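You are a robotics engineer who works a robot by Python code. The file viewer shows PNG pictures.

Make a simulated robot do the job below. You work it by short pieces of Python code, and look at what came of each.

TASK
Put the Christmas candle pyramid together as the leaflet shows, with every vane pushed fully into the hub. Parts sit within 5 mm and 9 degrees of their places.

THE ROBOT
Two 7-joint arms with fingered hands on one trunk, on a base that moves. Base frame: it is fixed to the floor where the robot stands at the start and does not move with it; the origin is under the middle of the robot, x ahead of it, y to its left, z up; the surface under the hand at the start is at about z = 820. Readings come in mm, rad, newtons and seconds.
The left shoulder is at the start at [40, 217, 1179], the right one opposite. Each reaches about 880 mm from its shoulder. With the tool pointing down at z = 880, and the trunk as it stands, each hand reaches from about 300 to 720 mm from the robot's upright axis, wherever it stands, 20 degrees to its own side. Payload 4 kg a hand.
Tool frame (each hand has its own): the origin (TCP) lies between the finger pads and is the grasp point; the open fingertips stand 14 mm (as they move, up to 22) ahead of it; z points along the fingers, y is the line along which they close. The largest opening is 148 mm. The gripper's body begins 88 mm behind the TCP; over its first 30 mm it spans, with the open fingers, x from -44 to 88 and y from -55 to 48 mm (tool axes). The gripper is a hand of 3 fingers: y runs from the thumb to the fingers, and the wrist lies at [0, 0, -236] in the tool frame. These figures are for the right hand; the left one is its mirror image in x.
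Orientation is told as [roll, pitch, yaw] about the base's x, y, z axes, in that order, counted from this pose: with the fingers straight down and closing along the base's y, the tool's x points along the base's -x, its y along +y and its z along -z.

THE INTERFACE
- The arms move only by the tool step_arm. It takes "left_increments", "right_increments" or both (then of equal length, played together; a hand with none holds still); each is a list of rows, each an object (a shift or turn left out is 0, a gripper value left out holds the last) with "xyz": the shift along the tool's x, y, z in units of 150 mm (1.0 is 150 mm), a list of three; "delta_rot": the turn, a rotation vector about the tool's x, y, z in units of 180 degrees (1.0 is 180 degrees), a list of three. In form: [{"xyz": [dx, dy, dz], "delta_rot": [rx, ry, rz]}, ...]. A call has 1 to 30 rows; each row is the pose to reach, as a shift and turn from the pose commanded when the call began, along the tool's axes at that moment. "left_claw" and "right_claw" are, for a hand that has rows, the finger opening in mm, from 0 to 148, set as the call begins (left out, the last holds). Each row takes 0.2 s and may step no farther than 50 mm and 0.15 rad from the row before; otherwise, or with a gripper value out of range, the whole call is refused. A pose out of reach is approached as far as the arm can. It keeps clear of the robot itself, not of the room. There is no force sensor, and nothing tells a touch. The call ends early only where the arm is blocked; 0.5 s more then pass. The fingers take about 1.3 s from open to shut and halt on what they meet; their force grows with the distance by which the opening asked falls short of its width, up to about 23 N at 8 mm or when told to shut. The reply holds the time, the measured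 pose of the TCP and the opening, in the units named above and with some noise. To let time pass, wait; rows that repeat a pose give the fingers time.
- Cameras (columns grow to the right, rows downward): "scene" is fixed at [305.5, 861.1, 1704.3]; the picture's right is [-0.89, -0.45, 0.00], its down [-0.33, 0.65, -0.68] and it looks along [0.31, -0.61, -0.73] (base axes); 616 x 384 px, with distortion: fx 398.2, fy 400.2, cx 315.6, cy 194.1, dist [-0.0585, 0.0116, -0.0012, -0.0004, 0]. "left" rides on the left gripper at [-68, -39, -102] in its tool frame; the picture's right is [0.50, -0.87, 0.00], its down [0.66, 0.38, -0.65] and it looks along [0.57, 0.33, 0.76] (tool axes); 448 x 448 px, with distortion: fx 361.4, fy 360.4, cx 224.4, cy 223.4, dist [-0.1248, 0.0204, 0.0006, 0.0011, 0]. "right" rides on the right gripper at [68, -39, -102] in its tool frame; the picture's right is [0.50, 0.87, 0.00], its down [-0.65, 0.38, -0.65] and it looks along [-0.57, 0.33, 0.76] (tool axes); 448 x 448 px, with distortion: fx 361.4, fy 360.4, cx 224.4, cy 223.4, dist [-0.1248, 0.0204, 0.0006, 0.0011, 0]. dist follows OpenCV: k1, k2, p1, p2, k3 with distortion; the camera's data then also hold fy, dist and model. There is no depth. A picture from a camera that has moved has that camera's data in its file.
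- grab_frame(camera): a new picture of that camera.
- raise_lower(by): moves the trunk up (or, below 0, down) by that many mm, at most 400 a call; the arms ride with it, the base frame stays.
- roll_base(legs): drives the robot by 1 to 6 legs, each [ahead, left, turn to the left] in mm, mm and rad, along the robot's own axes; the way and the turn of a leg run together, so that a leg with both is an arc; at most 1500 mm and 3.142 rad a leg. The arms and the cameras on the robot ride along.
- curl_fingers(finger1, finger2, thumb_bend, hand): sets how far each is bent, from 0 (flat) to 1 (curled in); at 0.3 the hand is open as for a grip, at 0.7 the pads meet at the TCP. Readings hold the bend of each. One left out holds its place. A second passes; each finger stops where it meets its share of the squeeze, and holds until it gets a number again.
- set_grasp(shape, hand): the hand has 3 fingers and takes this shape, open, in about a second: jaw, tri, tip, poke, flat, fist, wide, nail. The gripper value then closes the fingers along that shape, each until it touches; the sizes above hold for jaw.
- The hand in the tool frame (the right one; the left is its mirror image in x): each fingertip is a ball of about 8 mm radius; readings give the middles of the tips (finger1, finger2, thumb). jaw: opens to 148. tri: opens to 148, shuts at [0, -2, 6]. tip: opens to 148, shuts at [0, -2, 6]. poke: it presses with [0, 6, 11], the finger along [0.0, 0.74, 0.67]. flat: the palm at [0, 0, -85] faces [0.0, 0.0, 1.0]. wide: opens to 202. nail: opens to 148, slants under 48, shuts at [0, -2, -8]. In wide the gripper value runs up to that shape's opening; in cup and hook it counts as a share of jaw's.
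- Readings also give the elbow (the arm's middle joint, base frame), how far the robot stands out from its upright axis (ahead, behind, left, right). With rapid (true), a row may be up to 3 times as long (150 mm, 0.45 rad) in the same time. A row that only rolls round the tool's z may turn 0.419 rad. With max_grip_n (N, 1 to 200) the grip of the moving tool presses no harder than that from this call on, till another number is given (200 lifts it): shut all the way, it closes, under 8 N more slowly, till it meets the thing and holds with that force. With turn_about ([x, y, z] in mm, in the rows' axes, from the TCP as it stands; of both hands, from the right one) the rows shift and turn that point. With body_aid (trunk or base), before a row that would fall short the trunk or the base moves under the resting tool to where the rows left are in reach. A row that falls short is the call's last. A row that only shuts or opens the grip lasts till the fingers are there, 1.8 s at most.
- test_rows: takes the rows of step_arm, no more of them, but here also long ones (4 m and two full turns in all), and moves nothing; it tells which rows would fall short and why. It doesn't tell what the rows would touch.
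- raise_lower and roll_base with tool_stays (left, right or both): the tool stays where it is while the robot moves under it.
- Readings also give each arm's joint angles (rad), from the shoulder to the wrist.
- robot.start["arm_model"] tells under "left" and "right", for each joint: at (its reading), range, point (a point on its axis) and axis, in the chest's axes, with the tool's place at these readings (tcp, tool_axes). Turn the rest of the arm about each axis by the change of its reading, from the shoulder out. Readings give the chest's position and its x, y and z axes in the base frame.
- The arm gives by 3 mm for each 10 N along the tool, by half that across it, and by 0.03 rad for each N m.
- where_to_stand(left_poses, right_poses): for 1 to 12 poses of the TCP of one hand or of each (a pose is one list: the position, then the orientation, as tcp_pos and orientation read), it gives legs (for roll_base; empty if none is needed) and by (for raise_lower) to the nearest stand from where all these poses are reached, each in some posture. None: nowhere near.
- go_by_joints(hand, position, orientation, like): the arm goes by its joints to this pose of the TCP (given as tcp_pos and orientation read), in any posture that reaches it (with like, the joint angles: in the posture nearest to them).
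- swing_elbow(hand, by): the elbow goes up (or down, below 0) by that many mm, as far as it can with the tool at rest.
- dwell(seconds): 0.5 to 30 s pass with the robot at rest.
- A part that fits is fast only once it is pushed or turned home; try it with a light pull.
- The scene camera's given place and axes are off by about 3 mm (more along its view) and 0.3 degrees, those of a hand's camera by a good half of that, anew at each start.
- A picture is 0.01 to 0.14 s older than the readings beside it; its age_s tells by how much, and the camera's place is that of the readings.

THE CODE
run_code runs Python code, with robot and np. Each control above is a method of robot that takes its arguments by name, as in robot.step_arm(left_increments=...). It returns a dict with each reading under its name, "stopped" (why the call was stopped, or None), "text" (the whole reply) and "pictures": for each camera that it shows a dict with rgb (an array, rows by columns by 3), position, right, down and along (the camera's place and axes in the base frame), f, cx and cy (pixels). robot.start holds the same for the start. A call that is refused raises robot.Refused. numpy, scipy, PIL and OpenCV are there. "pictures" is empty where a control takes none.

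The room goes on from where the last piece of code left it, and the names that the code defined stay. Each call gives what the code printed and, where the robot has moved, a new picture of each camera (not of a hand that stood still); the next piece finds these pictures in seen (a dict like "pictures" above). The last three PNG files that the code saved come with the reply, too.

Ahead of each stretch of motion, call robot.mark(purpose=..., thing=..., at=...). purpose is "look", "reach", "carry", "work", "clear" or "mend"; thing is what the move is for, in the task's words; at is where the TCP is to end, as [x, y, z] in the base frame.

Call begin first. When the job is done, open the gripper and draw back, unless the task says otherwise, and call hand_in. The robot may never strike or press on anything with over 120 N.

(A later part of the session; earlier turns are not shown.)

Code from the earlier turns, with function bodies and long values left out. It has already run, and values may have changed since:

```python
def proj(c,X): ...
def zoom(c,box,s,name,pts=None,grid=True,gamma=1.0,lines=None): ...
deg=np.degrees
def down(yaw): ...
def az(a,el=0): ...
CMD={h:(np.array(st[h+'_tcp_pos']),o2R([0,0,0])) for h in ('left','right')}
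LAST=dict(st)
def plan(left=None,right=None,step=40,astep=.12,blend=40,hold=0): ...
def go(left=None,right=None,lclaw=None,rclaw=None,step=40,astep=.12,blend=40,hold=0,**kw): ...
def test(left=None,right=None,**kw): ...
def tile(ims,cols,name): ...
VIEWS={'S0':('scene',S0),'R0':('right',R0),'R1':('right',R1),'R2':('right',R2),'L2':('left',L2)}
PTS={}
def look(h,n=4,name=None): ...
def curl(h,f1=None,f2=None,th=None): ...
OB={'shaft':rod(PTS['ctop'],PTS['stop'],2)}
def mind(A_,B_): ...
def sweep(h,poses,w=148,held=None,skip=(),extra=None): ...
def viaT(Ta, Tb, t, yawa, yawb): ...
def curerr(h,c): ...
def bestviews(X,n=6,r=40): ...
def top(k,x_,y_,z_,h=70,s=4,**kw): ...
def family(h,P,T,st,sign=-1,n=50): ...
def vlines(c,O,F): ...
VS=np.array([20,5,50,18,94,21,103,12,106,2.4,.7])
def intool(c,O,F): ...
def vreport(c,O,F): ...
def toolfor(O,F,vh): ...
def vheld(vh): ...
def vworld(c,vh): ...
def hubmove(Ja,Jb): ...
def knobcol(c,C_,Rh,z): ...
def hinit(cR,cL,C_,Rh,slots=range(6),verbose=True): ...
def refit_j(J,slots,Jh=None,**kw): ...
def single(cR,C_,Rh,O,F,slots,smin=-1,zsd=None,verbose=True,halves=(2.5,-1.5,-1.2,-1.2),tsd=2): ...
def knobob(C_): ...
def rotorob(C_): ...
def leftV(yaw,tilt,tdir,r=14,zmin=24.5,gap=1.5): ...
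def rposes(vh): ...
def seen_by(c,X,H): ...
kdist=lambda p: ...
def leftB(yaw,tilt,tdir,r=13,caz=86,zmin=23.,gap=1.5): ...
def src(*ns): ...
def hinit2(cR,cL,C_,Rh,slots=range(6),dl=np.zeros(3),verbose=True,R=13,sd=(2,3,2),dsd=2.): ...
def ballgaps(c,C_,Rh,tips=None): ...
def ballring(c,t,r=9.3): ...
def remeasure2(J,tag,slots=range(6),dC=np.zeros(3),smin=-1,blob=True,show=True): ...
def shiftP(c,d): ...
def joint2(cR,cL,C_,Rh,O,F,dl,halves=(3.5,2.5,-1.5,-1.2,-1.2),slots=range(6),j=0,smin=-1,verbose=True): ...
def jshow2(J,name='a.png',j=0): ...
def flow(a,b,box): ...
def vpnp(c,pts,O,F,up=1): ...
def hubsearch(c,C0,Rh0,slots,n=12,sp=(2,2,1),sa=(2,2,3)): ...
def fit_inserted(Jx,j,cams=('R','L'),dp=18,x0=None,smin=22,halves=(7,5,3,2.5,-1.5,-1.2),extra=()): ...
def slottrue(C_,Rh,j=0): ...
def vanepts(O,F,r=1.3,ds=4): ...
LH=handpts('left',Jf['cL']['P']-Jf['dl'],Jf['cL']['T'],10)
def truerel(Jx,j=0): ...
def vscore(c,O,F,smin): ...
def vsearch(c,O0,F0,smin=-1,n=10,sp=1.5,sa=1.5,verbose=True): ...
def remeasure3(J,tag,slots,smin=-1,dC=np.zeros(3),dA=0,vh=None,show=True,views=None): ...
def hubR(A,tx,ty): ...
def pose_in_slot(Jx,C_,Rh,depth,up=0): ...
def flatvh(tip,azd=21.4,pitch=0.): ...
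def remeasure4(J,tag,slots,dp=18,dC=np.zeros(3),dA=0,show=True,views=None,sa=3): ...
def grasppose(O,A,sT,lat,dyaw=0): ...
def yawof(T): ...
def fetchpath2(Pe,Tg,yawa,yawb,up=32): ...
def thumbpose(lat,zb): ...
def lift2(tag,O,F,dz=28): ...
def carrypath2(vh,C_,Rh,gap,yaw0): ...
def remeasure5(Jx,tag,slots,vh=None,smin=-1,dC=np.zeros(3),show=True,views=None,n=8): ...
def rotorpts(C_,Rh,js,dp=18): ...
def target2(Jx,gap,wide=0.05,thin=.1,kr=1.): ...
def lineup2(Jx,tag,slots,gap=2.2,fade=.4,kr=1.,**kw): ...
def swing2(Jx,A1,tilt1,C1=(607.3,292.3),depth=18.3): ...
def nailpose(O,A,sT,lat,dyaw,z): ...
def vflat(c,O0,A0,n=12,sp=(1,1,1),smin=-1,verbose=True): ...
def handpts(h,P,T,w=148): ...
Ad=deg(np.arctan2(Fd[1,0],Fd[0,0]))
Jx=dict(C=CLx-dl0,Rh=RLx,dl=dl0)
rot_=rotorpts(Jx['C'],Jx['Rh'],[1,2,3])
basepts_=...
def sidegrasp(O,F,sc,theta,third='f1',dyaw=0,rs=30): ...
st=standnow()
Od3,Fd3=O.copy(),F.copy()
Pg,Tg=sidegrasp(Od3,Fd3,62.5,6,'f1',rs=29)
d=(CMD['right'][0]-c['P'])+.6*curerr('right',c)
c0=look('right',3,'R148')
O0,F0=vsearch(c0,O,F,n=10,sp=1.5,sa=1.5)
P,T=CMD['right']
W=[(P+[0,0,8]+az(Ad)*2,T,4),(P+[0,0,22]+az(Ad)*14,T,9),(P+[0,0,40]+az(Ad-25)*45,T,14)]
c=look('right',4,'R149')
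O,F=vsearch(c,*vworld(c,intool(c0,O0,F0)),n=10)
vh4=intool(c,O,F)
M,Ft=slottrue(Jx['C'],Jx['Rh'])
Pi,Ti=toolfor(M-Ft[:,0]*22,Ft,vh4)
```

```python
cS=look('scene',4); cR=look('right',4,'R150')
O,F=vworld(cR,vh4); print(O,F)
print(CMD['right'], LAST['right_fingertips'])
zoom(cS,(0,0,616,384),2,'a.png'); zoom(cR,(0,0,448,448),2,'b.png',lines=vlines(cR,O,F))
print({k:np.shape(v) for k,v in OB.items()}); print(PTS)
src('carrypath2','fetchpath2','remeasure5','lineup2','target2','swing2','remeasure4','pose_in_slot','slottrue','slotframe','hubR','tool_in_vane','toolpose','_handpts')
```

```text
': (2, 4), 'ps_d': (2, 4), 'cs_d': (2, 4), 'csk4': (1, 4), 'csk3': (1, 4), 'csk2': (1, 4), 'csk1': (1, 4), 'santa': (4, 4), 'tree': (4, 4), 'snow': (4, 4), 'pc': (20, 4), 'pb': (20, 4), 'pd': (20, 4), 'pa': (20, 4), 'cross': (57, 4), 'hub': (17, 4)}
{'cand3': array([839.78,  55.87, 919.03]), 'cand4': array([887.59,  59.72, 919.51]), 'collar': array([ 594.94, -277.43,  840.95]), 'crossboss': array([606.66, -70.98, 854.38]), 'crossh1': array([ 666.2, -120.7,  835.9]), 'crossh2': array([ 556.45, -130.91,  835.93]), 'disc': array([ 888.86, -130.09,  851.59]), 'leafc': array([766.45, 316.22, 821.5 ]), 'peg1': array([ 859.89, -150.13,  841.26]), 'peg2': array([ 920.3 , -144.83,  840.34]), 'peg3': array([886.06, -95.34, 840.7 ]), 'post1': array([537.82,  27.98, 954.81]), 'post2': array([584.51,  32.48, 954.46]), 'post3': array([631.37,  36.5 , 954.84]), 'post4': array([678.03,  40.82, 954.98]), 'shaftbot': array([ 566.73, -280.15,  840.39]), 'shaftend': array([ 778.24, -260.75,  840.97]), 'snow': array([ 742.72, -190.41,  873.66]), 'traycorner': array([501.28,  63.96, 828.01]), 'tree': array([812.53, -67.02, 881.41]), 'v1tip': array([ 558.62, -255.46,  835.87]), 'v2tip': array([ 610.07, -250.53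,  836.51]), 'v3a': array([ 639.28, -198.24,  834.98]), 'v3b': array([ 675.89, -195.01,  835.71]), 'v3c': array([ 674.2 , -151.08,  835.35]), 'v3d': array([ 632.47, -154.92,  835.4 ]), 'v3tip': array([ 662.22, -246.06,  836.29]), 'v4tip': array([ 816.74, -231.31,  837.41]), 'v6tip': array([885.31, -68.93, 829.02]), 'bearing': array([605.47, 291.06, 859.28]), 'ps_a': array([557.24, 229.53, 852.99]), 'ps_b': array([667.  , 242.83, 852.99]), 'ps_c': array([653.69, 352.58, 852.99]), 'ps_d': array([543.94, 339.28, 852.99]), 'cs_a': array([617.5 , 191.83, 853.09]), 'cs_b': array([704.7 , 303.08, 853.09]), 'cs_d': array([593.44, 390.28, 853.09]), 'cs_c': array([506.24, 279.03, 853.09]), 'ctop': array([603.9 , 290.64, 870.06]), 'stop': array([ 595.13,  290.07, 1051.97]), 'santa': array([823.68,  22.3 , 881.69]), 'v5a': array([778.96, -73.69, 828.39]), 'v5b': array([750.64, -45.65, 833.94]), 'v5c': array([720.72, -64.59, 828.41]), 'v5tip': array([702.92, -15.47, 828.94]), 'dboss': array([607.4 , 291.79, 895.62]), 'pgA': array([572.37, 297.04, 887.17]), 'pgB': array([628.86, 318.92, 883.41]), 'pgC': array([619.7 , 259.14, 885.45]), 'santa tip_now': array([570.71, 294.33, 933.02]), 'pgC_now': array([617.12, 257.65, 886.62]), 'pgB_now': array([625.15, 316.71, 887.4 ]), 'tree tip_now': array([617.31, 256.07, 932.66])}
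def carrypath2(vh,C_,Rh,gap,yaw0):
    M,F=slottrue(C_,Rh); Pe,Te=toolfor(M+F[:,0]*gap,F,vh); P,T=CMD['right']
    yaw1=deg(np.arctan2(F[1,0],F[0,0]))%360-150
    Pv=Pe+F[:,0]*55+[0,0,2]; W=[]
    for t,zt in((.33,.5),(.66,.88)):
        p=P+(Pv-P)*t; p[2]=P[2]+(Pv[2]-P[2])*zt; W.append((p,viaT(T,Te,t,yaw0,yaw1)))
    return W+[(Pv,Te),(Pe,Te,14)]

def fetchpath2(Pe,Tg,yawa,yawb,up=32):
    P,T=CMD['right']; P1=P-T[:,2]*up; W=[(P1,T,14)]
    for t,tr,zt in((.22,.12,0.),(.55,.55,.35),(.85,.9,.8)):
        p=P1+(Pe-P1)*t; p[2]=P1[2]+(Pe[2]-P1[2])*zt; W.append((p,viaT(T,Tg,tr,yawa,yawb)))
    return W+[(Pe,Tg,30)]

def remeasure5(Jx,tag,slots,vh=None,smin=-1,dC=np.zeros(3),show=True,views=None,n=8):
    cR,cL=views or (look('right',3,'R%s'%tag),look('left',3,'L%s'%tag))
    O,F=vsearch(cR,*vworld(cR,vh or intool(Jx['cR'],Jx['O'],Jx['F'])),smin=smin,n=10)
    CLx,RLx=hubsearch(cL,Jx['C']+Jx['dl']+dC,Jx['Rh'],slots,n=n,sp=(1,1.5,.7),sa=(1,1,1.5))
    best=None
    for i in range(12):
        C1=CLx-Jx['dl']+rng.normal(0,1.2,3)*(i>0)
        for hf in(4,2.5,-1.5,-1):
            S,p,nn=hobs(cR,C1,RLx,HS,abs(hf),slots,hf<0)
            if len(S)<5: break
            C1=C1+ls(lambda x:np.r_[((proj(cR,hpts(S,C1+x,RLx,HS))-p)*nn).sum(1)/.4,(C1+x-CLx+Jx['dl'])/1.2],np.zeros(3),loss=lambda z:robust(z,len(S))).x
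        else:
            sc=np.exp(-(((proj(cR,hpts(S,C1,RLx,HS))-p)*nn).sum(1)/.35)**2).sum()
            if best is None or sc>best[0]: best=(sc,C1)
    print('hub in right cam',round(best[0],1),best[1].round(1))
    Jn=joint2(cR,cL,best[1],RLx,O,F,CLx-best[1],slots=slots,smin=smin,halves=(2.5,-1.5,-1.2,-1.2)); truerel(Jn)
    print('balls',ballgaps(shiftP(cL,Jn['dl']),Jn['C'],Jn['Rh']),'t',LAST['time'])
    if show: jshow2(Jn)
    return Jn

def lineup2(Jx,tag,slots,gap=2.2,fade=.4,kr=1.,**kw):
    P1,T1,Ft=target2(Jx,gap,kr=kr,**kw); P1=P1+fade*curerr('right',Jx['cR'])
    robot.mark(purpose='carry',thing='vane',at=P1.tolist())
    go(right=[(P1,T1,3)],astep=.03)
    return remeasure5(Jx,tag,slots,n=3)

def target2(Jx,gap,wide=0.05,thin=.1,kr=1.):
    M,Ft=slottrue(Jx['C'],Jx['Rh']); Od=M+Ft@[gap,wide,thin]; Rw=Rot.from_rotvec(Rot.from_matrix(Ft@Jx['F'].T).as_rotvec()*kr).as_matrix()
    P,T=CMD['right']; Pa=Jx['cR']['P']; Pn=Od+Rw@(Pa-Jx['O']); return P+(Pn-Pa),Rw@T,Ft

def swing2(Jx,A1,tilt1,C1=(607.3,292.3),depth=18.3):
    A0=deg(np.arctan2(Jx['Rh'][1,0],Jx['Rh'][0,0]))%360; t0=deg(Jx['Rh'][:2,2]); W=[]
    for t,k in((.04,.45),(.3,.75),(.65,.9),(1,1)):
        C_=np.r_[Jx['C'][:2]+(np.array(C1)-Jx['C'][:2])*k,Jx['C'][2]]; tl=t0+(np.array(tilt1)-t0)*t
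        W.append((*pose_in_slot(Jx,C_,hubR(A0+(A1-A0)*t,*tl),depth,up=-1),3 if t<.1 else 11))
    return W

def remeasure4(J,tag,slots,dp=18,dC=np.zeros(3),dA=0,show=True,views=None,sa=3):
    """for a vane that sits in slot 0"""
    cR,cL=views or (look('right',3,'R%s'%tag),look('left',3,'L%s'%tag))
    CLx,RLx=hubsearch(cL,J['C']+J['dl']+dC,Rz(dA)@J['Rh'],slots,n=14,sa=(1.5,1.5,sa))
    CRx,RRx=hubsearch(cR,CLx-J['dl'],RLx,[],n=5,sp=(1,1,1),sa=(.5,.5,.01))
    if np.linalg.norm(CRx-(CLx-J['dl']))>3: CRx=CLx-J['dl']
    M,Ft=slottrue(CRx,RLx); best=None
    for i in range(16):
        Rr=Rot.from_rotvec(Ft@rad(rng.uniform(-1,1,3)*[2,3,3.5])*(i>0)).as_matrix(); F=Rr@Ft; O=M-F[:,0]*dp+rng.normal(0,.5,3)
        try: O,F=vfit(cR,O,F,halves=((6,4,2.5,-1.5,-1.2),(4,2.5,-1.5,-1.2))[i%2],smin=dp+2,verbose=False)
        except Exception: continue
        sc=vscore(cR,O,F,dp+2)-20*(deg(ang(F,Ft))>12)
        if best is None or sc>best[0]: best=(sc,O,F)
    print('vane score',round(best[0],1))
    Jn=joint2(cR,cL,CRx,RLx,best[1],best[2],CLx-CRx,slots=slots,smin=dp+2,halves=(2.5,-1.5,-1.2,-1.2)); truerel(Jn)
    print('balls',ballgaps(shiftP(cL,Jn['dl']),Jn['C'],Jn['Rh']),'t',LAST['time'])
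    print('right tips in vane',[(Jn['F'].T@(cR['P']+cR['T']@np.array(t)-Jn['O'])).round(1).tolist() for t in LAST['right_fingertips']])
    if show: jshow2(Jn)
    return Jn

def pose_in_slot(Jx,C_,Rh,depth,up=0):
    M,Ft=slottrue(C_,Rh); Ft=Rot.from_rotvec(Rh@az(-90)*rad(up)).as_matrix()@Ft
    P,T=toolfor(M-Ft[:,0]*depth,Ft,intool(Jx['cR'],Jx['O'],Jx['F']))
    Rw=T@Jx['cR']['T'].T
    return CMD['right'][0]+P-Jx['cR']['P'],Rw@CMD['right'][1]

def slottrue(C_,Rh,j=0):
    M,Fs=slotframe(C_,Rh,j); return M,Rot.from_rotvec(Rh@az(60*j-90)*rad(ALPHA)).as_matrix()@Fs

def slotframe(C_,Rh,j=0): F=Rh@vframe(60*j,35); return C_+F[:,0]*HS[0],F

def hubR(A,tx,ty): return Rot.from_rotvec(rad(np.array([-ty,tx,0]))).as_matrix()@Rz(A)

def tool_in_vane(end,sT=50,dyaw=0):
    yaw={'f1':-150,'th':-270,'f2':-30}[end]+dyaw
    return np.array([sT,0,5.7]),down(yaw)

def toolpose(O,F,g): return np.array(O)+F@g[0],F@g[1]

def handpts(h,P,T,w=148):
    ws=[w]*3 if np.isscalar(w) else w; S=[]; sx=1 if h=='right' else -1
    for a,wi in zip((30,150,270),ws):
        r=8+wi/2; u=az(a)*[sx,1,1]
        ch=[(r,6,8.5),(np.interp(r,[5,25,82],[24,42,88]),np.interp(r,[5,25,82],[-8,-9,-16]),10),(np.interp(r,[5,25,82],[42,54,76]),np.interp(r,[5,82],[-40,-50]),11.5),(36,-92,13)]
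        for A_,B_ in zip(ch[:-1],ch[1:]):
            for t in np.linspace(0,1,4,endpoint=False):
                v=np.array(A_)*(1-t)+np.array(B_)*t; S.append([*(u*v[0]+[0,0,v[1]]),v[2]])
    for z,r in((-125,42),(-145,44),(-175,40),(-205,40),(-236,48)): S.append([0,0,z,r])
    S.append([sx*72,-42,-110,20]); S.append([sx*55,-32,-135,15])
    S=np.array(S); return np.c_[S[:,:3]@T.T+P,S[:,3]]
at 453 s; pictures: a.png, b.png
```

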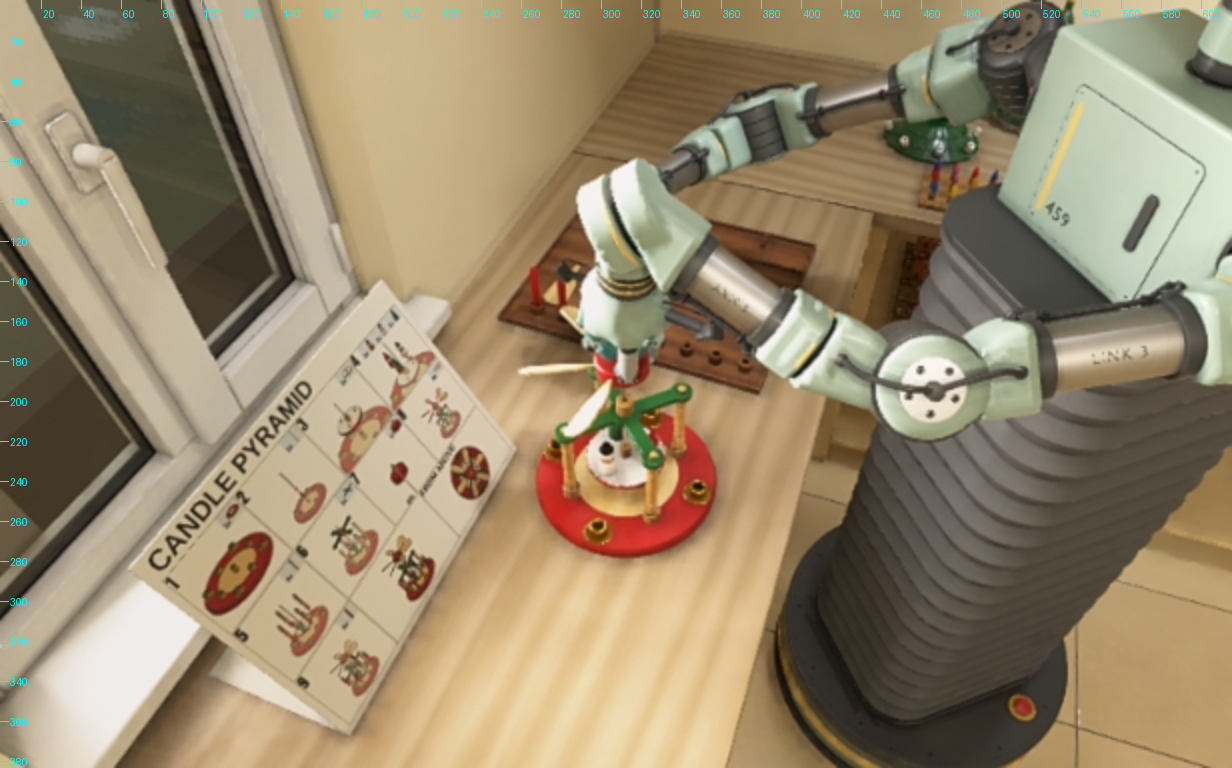

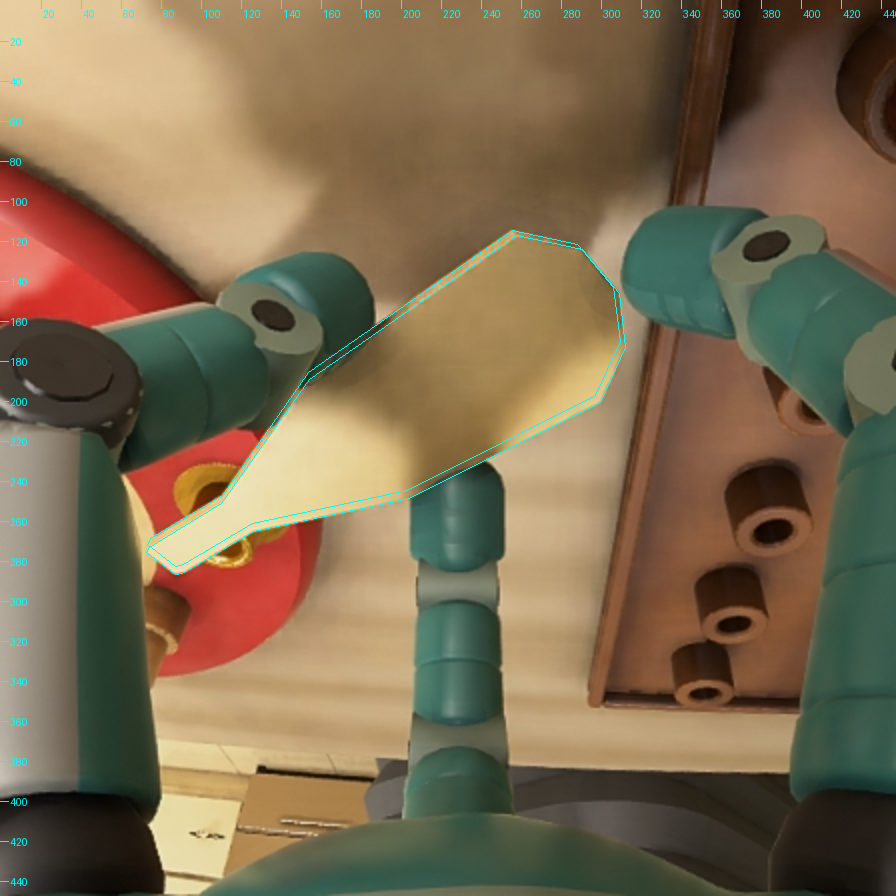

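```python
np.set_printoptions(suppress=True,precision=2)
print(O,F, deg(np.arctan2(F[1,0],F[0,0])), deg(np.arcsin(F[2,0])), deg(np.arcsin(F[2,1])))
print(CMD['right'], LAST['right_fingertips'], LAST.get('right_joints'))
print(list(OB.keys()))
print(VS)
print([k for k in VIEWS][-60:])
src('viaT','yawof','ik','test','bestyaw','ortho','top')
```

```text
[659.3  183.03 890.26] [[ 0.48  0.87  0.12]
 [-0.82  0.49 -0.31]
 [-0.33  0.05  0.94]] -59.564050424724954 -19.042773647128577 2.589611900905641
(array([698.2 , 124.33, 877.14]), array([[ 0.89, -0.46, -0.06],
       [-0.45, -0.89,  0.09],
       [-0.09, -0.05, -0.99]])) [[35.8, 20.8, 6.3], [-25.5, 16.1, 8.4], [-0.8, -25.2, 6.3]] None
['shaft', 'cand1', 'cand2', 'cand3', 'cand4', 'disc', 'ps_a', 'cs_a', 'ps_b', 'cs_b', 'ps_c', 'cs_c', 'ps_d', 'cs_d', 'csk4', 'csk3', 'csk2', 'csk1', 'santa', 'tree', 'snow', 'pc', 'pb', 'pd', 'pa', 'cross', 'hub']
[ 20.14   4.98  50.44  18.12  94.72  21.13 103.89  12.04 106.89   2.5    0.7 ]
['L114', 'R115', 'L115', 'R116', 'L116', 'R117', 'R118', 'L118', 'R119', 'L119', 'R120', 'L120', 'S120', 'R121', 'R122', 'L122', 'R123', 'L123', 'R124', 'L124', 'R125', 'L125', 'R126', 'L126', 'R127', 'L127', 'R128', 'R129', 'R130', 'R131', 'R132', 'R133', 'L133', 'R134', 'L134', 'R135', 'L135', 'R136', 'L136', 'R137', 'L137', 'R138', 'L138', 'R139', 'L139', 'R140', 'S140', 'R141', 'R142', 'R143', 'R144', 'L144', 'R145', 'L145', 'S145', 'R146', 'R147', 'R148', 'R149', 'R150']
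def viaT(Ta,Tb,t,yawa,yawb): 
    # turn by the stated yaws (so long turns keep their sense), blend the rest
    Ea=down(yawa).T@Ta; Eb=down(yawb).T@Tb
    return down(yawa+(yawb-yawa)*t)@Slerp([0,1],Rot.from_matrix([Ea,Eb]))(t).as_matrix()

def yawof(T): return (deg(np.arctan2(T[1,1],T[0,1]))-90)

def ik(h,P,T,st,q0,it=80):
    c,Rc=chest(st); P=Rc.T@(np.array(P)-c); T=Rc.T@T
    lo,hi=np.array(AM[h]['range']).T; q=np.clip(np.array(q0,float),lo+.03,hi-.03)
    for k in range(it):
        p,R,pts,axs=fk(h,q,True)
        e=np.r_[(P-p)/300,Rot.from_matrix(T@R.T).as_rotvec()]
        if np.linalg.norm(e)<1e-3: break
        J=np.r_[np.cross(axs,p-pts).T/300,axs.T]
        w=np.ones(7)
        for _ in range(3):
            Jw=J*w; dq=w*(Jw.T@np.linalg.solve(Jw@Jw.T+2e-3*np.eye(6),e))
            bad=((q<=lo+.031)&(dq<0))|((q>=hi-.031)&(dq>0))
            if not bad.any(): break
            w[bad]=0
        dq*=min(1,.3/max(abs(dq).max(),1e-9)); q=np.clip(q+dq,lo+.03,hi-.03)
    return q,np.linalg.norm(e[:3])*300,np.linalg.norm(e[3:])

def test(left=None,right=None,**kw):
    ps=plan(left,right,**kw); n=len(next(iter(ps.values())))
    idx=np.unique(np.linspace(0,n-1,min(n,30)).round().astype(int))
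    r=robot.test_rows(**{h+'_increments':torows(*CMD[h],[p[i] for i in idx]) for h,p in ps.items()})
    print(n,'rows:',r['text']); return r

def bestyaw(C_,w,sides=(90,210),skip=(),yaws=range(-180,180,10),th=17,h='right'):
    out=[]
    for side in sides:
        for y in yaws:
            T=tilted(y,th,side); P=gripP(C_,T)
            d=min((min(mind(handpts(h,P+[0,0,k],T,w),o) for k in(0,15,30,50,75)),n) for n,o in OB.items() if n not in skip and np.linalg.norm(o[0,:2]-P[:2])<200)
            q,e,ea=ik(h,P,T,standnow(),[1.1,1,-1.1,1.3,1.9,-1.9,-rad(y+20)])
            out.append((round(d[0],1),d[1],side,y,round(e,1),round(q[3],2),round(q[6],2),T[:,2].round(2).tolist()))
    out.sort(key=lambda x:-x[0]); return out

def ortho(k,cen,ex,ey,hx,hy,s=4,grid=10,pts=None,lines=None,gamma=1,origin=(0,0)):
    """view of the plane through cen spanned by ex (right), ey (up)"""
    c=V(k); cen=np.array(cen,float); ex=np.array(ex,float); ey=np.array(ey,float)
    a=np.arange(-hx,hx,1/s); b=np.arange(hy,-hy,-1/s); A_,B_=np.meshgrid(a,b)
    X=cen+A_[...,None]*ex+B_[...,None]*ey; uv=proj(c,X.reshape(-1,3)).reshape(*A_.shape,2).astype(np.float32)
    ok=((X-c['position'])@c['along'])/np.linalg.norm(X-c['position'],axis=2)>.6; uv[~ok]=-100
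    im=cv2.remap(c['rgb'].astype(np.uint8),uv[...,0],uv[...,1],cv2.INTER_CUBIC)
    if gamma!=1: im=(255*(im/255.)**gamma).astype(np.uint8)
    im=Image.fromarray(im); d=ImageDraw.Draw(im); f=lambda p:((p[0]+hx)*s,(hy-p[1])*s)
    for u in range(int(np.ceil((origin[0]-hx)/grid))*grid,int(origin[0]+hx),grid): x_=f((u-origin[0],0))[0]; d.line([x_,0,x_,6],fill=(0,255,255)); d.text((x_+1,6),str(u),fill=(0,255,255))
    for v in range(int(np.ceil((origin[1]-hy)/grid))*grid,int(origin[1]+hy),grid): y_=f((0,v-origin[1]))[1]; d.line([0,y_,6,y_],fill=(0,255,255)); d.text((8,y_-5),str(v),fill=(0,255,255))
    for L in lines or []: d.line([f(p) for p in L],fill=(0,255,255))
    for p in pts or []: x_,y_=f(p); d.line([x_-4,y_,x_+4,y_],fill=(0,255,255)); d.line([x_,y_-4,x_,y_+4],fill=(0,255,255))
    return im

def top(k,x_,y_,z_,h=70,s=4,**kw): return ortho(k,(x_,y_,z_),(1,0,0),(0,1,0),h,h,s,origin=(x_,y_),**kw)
at 453 s; pictures: none, as the robot has not moved
```

```python
print(bestviews([700,-190,833])[:12] if callable(bestviews) else None)
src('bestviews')
```

```text
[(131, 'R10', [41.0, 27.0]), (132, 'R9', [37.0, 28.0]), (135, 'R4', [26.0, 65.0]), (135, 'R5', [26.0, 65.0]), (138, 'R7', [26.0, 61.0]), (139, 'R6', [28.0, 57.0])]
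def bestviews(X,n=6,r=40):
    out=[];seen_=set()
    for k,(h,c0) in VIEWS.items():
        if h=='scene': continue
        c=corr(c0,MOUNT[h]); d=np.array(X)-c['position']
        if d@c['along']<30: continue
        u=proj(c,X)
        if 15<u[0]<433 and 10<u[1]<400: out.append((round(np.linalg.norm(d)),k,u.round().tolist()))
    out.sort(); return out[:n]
at 453 s; pictures: none, as the robot has not moved
```

```python
bv=bestviews([690,-190,833],60); print(bv)
ks=[k for _,k,_ in bv if k.startswith('R') and k[1:].isdigit() and int(k[1:])>=100][:4]; print(ks)
ims=[top(k,700,-170,833,h=140,s=3) for k in ks]
tile(ims,'a.png') if False else None
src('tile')
```

```text
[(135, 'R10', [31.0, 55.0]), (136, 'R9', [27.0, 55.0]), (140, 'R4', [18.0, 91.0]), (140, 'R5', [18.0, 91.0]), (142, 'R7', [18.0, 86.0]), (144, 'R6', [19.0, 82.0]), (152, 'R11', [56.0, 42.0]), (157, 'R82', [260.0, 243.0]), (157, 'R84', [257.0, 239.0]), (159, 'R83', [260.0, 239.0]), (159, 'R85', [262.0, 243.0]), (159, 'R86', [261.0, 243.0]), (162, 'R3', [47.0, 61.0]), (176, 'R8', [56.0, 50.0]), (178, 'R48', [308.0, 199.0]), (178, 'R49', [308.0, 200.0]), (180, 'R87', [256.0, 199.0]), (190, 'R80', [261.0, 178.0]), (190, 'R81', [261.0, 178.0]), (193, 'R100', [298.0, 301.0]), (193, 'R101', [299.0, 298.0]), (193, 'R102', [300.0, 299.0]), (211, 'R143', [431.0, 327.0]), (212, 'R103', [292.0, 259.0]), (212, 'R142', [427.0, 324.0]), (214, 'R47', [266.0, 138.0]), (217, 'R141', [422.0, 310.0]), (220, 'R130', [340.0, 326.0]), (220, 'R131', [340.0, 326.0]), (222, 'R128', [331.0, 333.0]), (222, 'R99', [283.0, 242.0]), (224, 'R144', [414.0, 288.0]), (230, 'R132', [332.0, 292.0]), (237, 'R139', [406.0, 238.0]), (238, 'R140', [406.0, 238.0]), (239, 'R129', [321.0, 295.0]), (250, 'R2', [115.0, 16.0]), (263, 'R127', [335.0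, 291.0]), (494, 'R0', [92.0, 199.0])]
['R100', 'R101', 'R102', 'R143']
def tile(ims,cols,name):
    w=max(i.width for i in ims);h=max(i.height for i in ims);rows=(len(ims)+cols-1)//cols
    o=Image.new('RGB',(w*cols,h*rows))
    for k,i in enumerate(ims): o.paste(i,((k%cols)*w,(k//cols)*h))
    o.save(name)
at 453 s; pictures: none, as the robot has not moved
```

```python
tile([top(k,700,-150,833,h=140,s=3) for k in ('R100','R132','R130','R144')],2,'a.png')
print({k:v for k,v in LAST.items() if 'right' in k and k!='pictures'})
```

```text
{'right_tcp_pos': [697.5, 125.0, 875.3], 'right_orientation': [-0.056, -0.09, 2.664], 'right_width': 43.6, 'right_shape': 'fingers', 'right_bend': [0.52, 0.57, 0.61], 'right_fingertips': [[35.8, 20.8, 6.3], [-25.5, 16.1, 8.4], [-0.8, -25.2, 6.3]], 'right_joint angles': [0.806, 0.773, -0.887, 1.513, 1.716, -1.873, -2.299], 'right_elbow': [614.3, -163.8, 1114.2], "right joints allow a turn about the tool's z of": [5.236, -0.698]}
at 453 s; pictures: a.png
```

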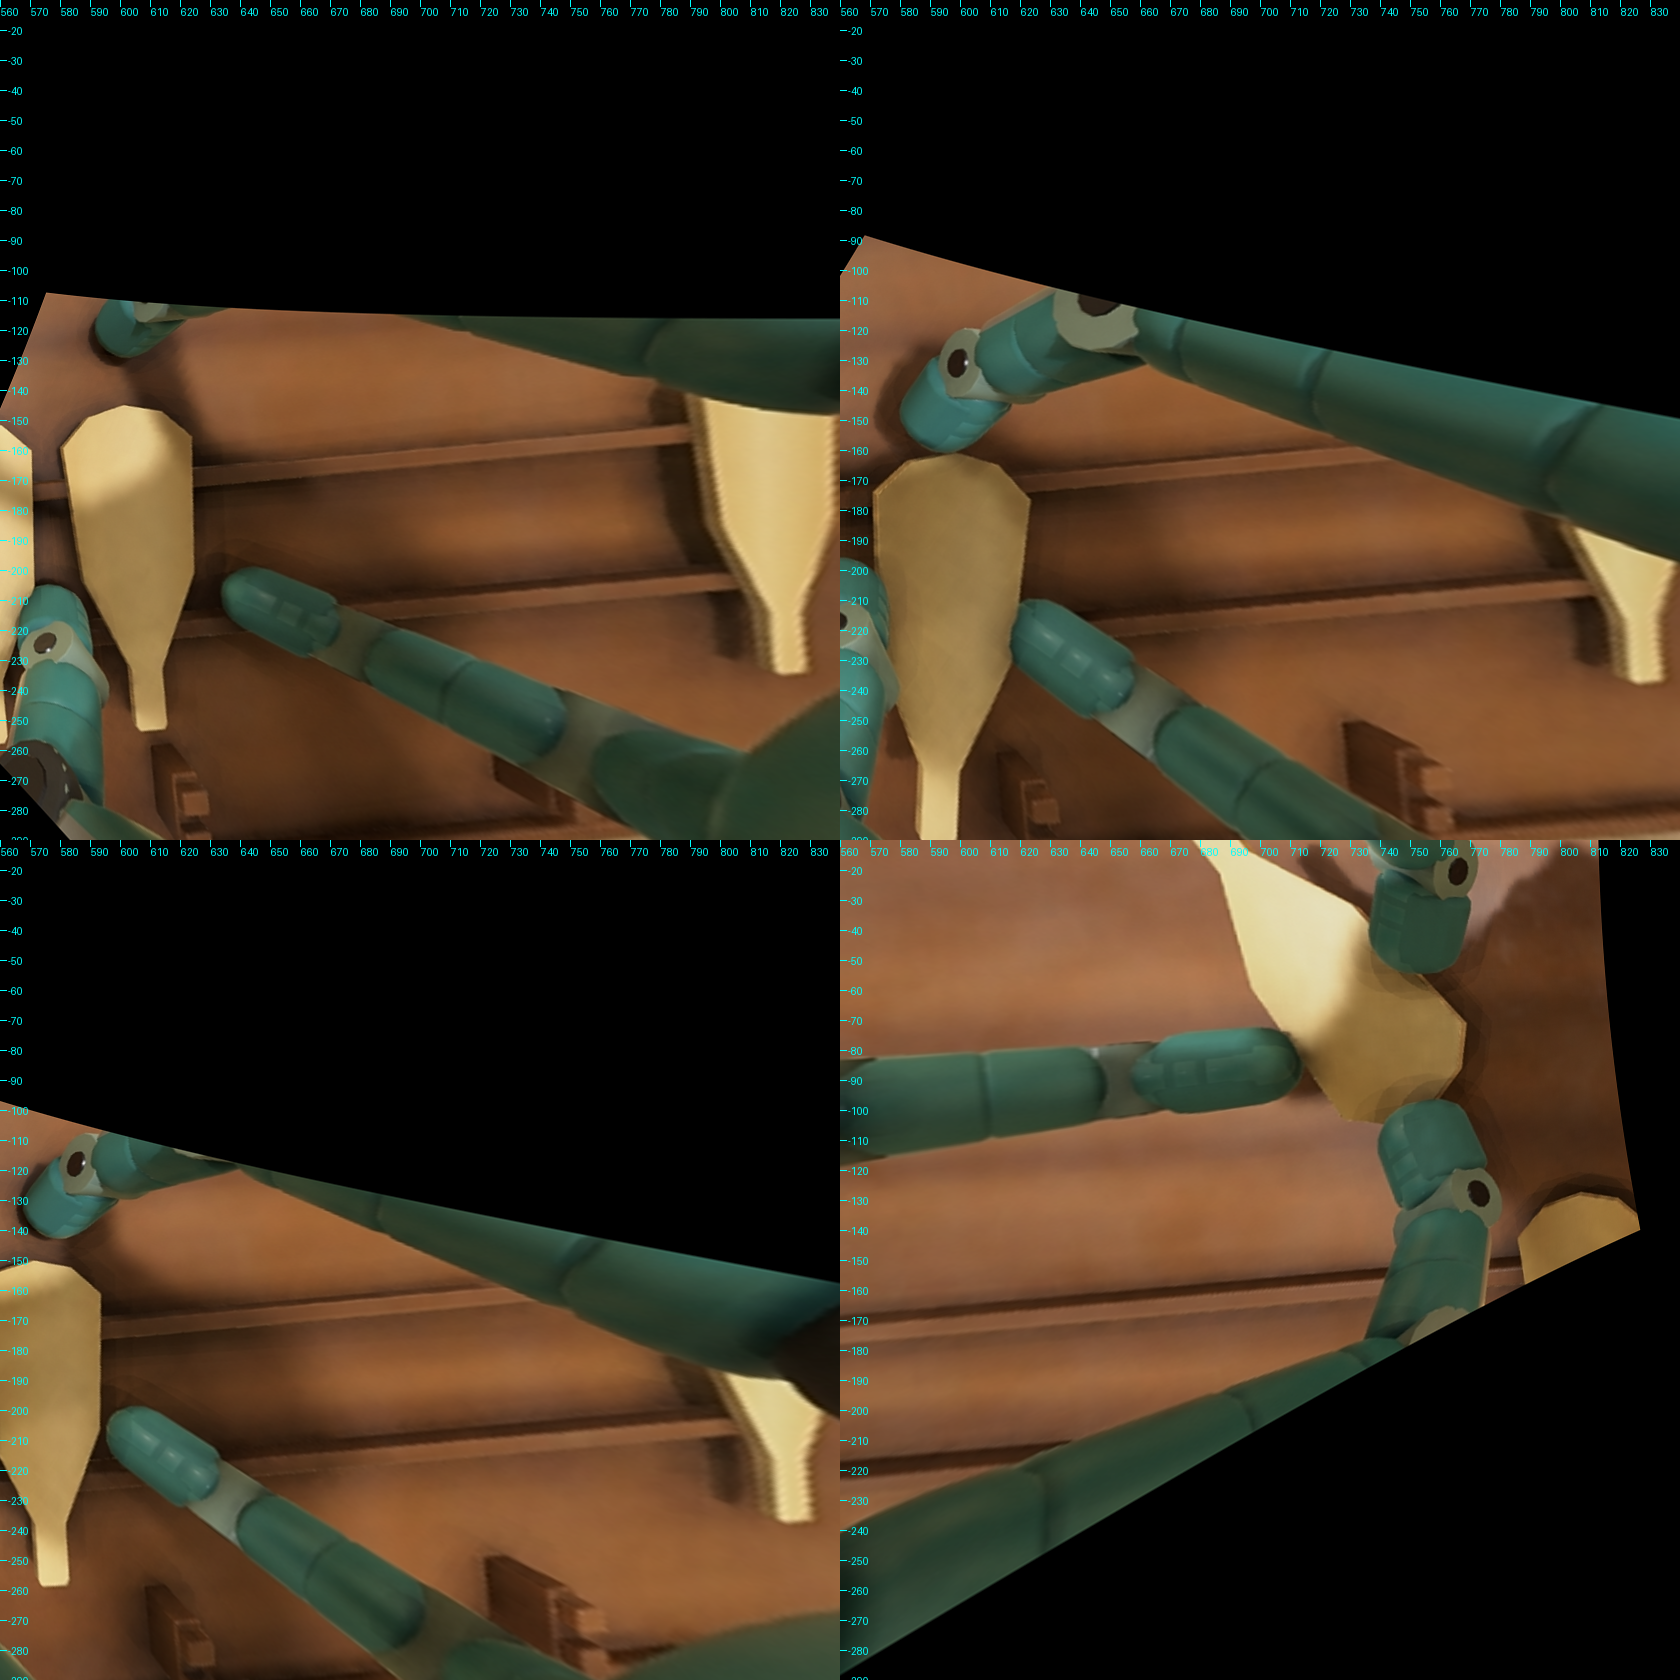

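```python
P,T=CMD['right']; o,f=vh4
yawL=-85-deg(np.arctan2((down(0)@f)[1,0],(down(0)@f)[0,0])); yawL%=360; TL=down(yawL); print(yawL)
pin=o+f[:,0]*60   # pinch point in tool
tipL=np.array([668,-132.5,834.3]); XL=tipL+az(-85)*60
PL=XL-TL@pin; print(PL, [(f.T@(np.array(t)-o)).round(1) for t in LAST['right_fingertips']])
y0=yawof(T)%360; print(y0)
W=[(np.array([672,60,888.]),viaT(T,TL,.45,y0,yawL)),(np.array([668,-60,886.]),viaT(T,TL,.9,y0,yawL)),(PL+[0,0,26],TL),(PL+[0,0,14],TL,8)]
ps=plan(right=W,step=32,blend=40)['right']
sweep('right',ps,w=[66,44,36],held=vheld(vh4),skip=('santa','tree','snow','disc','shaft'))
test(right=W,step=32)
```

```text
126.91044739051284
[ 677.33 -205.39  839.85] [array([113.6,   4.8,  11.3]), array([ 60.9, -24.3,  -1.5]), array([59.6, 23.8, -2.1])]
152.58918645881238
closest [('cand1', (np.float64(6.4), 0)), ('csk1', (np.float64(41.7), 0)), ('cand2', (np.float64(49.4), 0)), ('cs_a', (np.float64(51.0), 0)), ('pb', (np.float64(57.7), 0))] of 14
14 rows: every row is in reach
right fingertips at the last pose, as now bent (base frame): [[682.0, -247.0, 848.0], [649.0, -195.0, 846.0], [697.0, -191.0, 848.0]]
at 453 s; pictures: scene
```

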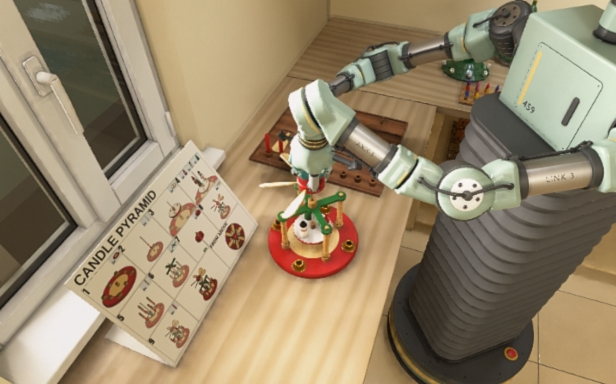

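```python
W=[(np.array([660,88,888.]),viaT(T,TL,.4,y0,yawL)),(np.array([655,0,888.]),viaT(T,TL,.75,y0,yawL)),(PL+[0,20,30],TL),(PL+[0,0,14],TL,14)]
ps=plan(right=W,step=32,blend=35)['right']
print([round(mind(handpts('right',p,t,[66,44,36]),OB['cand1']),1) for p,t in [CMD['right']]+ps])
print([round(min((vheld(vh4)[:,:3]@t.T+p)[:,2]),1) for p,t in ps])
robot.mark(purpose='mend',thing='vane',at=(PL+[0,0,14]).tolist())
go(right=W,step=32,blend=35)
c=look('right',4,'R151'); O,F=vsearch(c,*vworld(c,vh4),n=6); vreport(c,O,F); print(O,c['P'],CMD['right'][0])
r1=[[600,-169.5,833],[780,-153.8,833]]; r2=[[600,-218.5,833],[780,-202.8,833]]
zoom(c,(0,0,448,448),2,'a.png',lines=vlines(c,O,F)+[proj(c,np.linspace(*r,10)) for r in(r1,r2)])
```

```text
[np.float64(9.9), np.float64(10.9), np.float64(32.4), np.float64(52.2), np.float64(45.2), np.float64(36.0), np.float64(42.7), np.float64(61.0), np.float64(85.9), np.float64(112.8), np.float64(142.0), np.float64(172.0), np.float64(189.8), np.float64(199.3), np.float64(202.8)]
[np.float64(861.4), np.float64(867.5), np.float64(871.2), np.float64(871.6), np.float64(871.5), np.float64(869.9), np.float64(867.1), np.float64(864.2), np.float64(861.4), np.float64(858.6), np.float64(855.7), np.float64(849.1), np.float64(841.5), np.float64(838.7)]
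vane score 71.6
tip in tool [-62.9  -34.71  -6.63] axis az 32.41 pitch(tip down +) -13.79 roll 0.81
[ 667.94 -135.27  858.96] [ 677.96 -206.41  852.35] [ 677.33 -205.39  853.85]
at 457 s; pictures: scene, right, a.png
```

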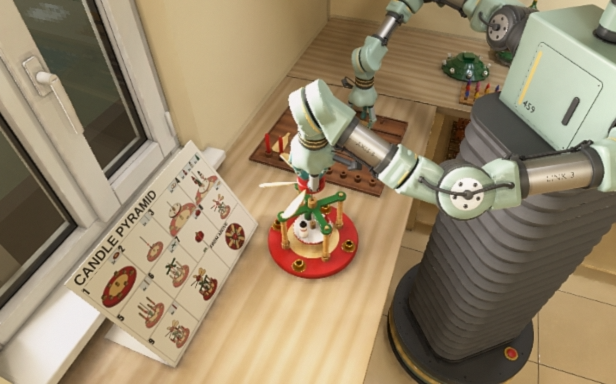

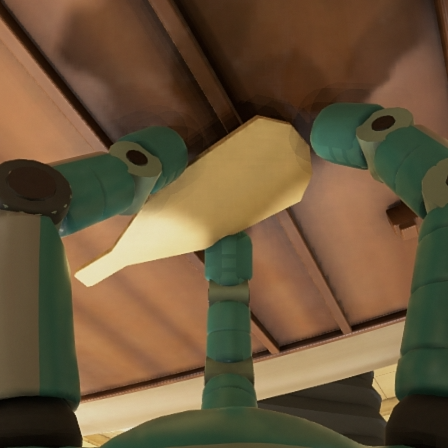

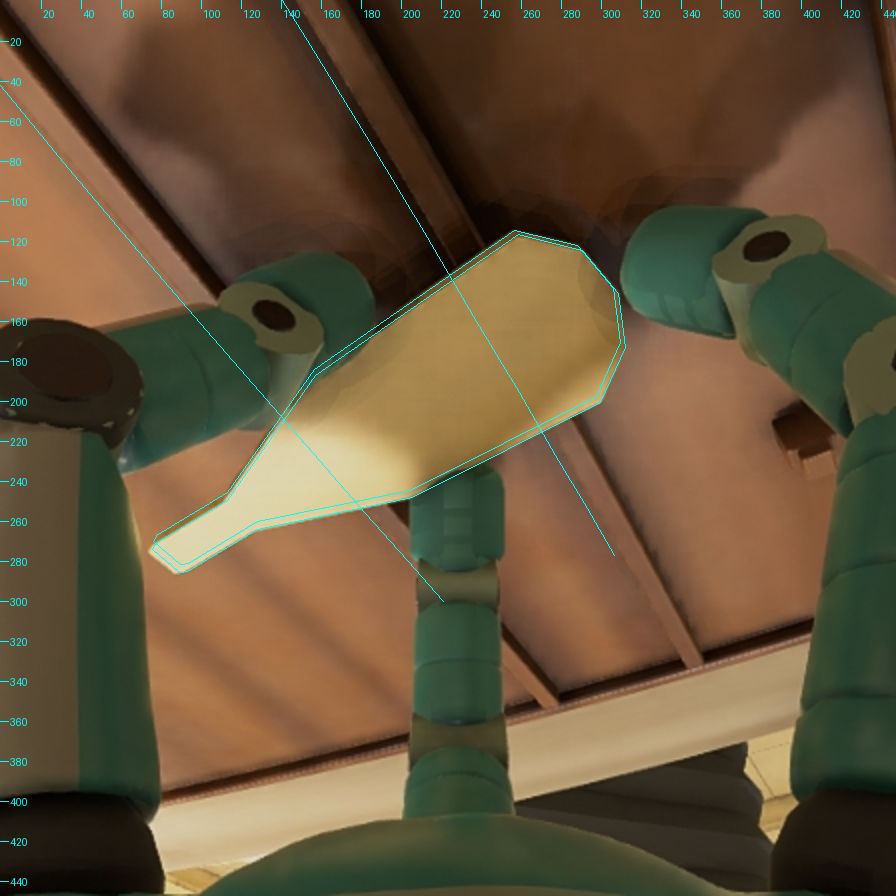

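```python
P1=PL+[0,-1,0]; P1[2]=843.8
robot.mark(purpose='mend',thing='vane',at=P1.tolist())
go(right=[(P1,TL,3.5)])
c=look('right',2,'R152a'); O,F=vsearch(c,*vworld(c,vh4),n=6,sa=3); vreport(c,O,F); print(c['P'])
curl('right',.475,.545,.565)
c=look('right',4,'R152'); O,F,A_=vflat(c,np.array([668,-135,834.3]),-85,n=14,sp=(1.5,2,.7)); vreport(c,O,F); print(c['P'])
zoom(c,(0,0,448,448),2,'a.png',lines=vlines(c,O,F))
```

```text
vane score 103.8
tip in tool [-63.29 -36.04  -3.52] axis az 32.42 pitch(tip down +) -9.21 roll 2.14
[ 678.62 -205.83  844.57]
right width 59.1 [[43.5, 24.3, 6.0], [-31.3, 17.9, 5.8], [1.1, -34.4, 6.5]] [0.47, 0.54, 0.56] t 458.9
flat score 121.2 [ 669.29 -131.04  834.05] -85.76
tip in tool [-65.42 -37.37  10.25] axis az 32.59 pitch(tip down +) -0.11 roll -0.15
[ 678.57 -205.79  844.45]
at 459 s; pictures: scene, right, a.png
```

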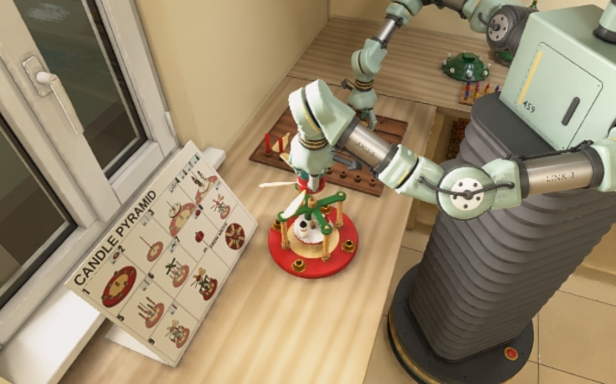

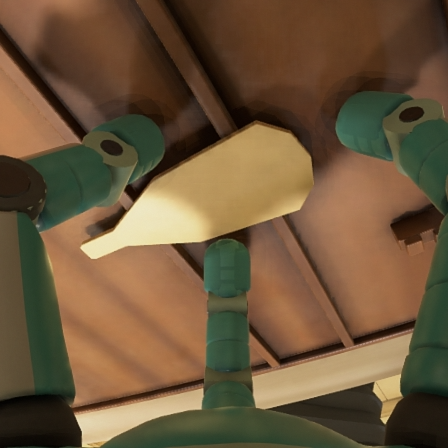

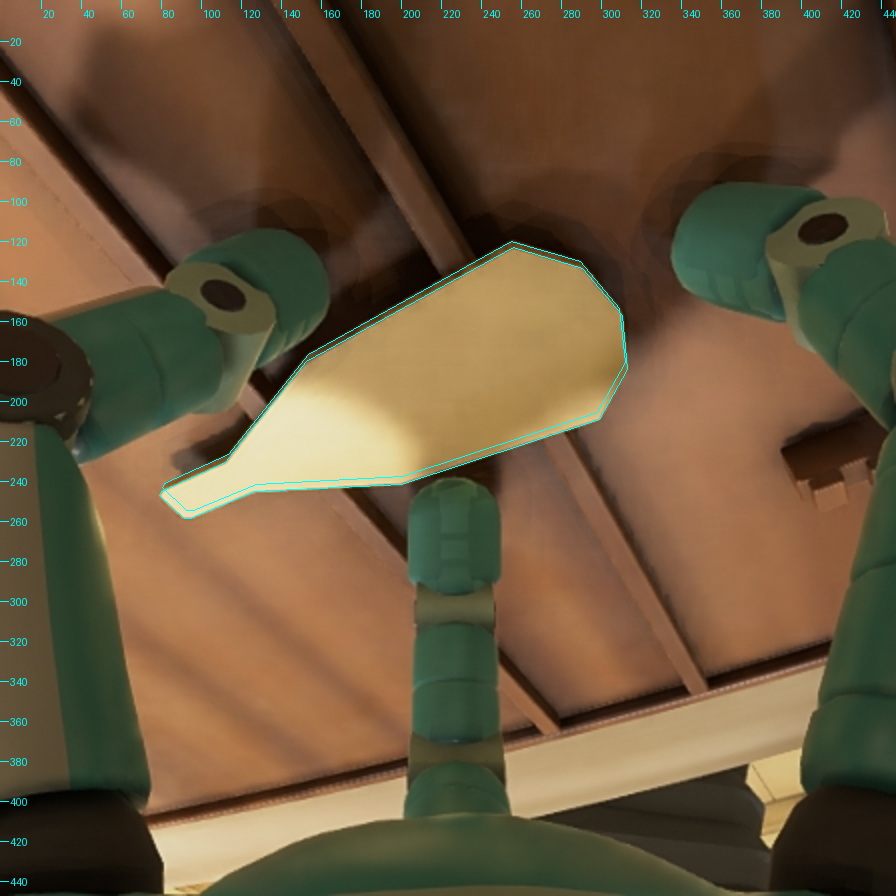

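```python
Pg,Tg=grasppose(O,A_,71,-.5,-9); print(Pg,yawof(Tg)%360)
print([(F.T@(Pg+Tg@np.array(t)-O)).round(1).tolist() for t in LAST['right_fingertips']])
d=(CMD['right'][0]-c['P'])+.6*curerr('right',c); print(d); Pg2=Pg+d
robot.mark(purpose='reach',thing='vane',at=Pg2.tolist())
go(right=[(Pg2,Tg,3)],astep=.08)
c=look('right',3,'R153'); O,F,A_=vflat(c,O,A_,n=6,sp=(.7,.7,.4)); vreport(c,O,F); print(c['P'])
print([(F.T@(c['P']+c['T']@np.array(t)-O)).round(1).tolist() for t in LAST['right_fingertips']])
```

```text
[ 674.04 -201.88  841.25] 115.24419834419098
[[120.3, -7.6, 1.2], [48.2, -28.4, 1.4], [59.7, 32.0, 0.7]]
[-0.67 -0.51 -0.55]
flat score 114.4 [ 669.18 -131.09  834.88] -85.69
tip in tool [-66.18 -25.83   7.24] axis az 20.94 pitch(tip down +) 0.13 roll -0.25
[ 674.03 -201.98  841.95]
[[120.4, -7.6, 0.9], [48.2, -28.4, 1.2], [59.8, 32.1, 0.7]]
at 461 s; pictures: scene, right
```

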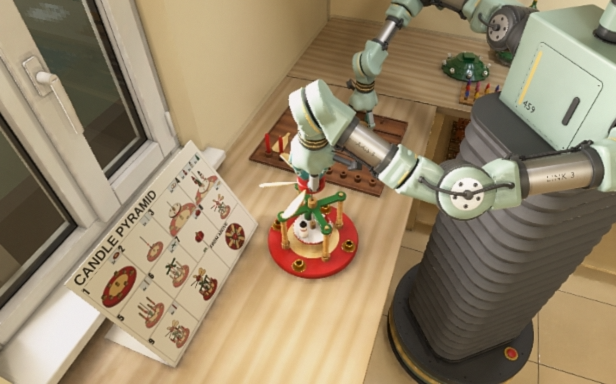

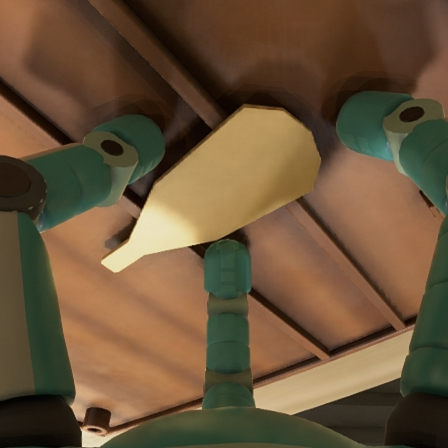

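```python
robot.mark(purpose='reach',thing='vane',at=CMD['right'][0].tolist())
curl('right',.53,.605,.62); curl('right',f2=.60)
vh=lift2(154,O,F); vh4b=vh
```

```text
right width 40.7 [[34.8, 21.9, 7.4], [-32.4, 18.4, 6.8], [-0.6, -22.4, 5.9]] [0.52, 0.54, 0.63] t 462.0
right width 40.5 [[33.9, 20.1, 4.1], [-32.3, 19.0, 5.6], [0.0, -23.1, 5.9]] [0.53, 0.54, 0.62] t 462.9
vane score 24.9
tip in tool [-61.79 -30.09  -6.72] axis az 32.4 pitch(tip down +) -19.19 roll -48.21
vane score 89.8
tip in tool [-72.69 -19.28   6.18] axis az 18.28 pitch(tip down +) -1.25 roll -0.02
[[33.5, 17.6, 5.8], [-33.8, 18.4, 6.1], [0.8, -21.8, 4.7]] [[112.4, -1.7, 2.8], [48.7, -23.6, 1.1], [68.9, 25.4, 3.0]]
at 465 s; pictures: scene, right, a.png
```

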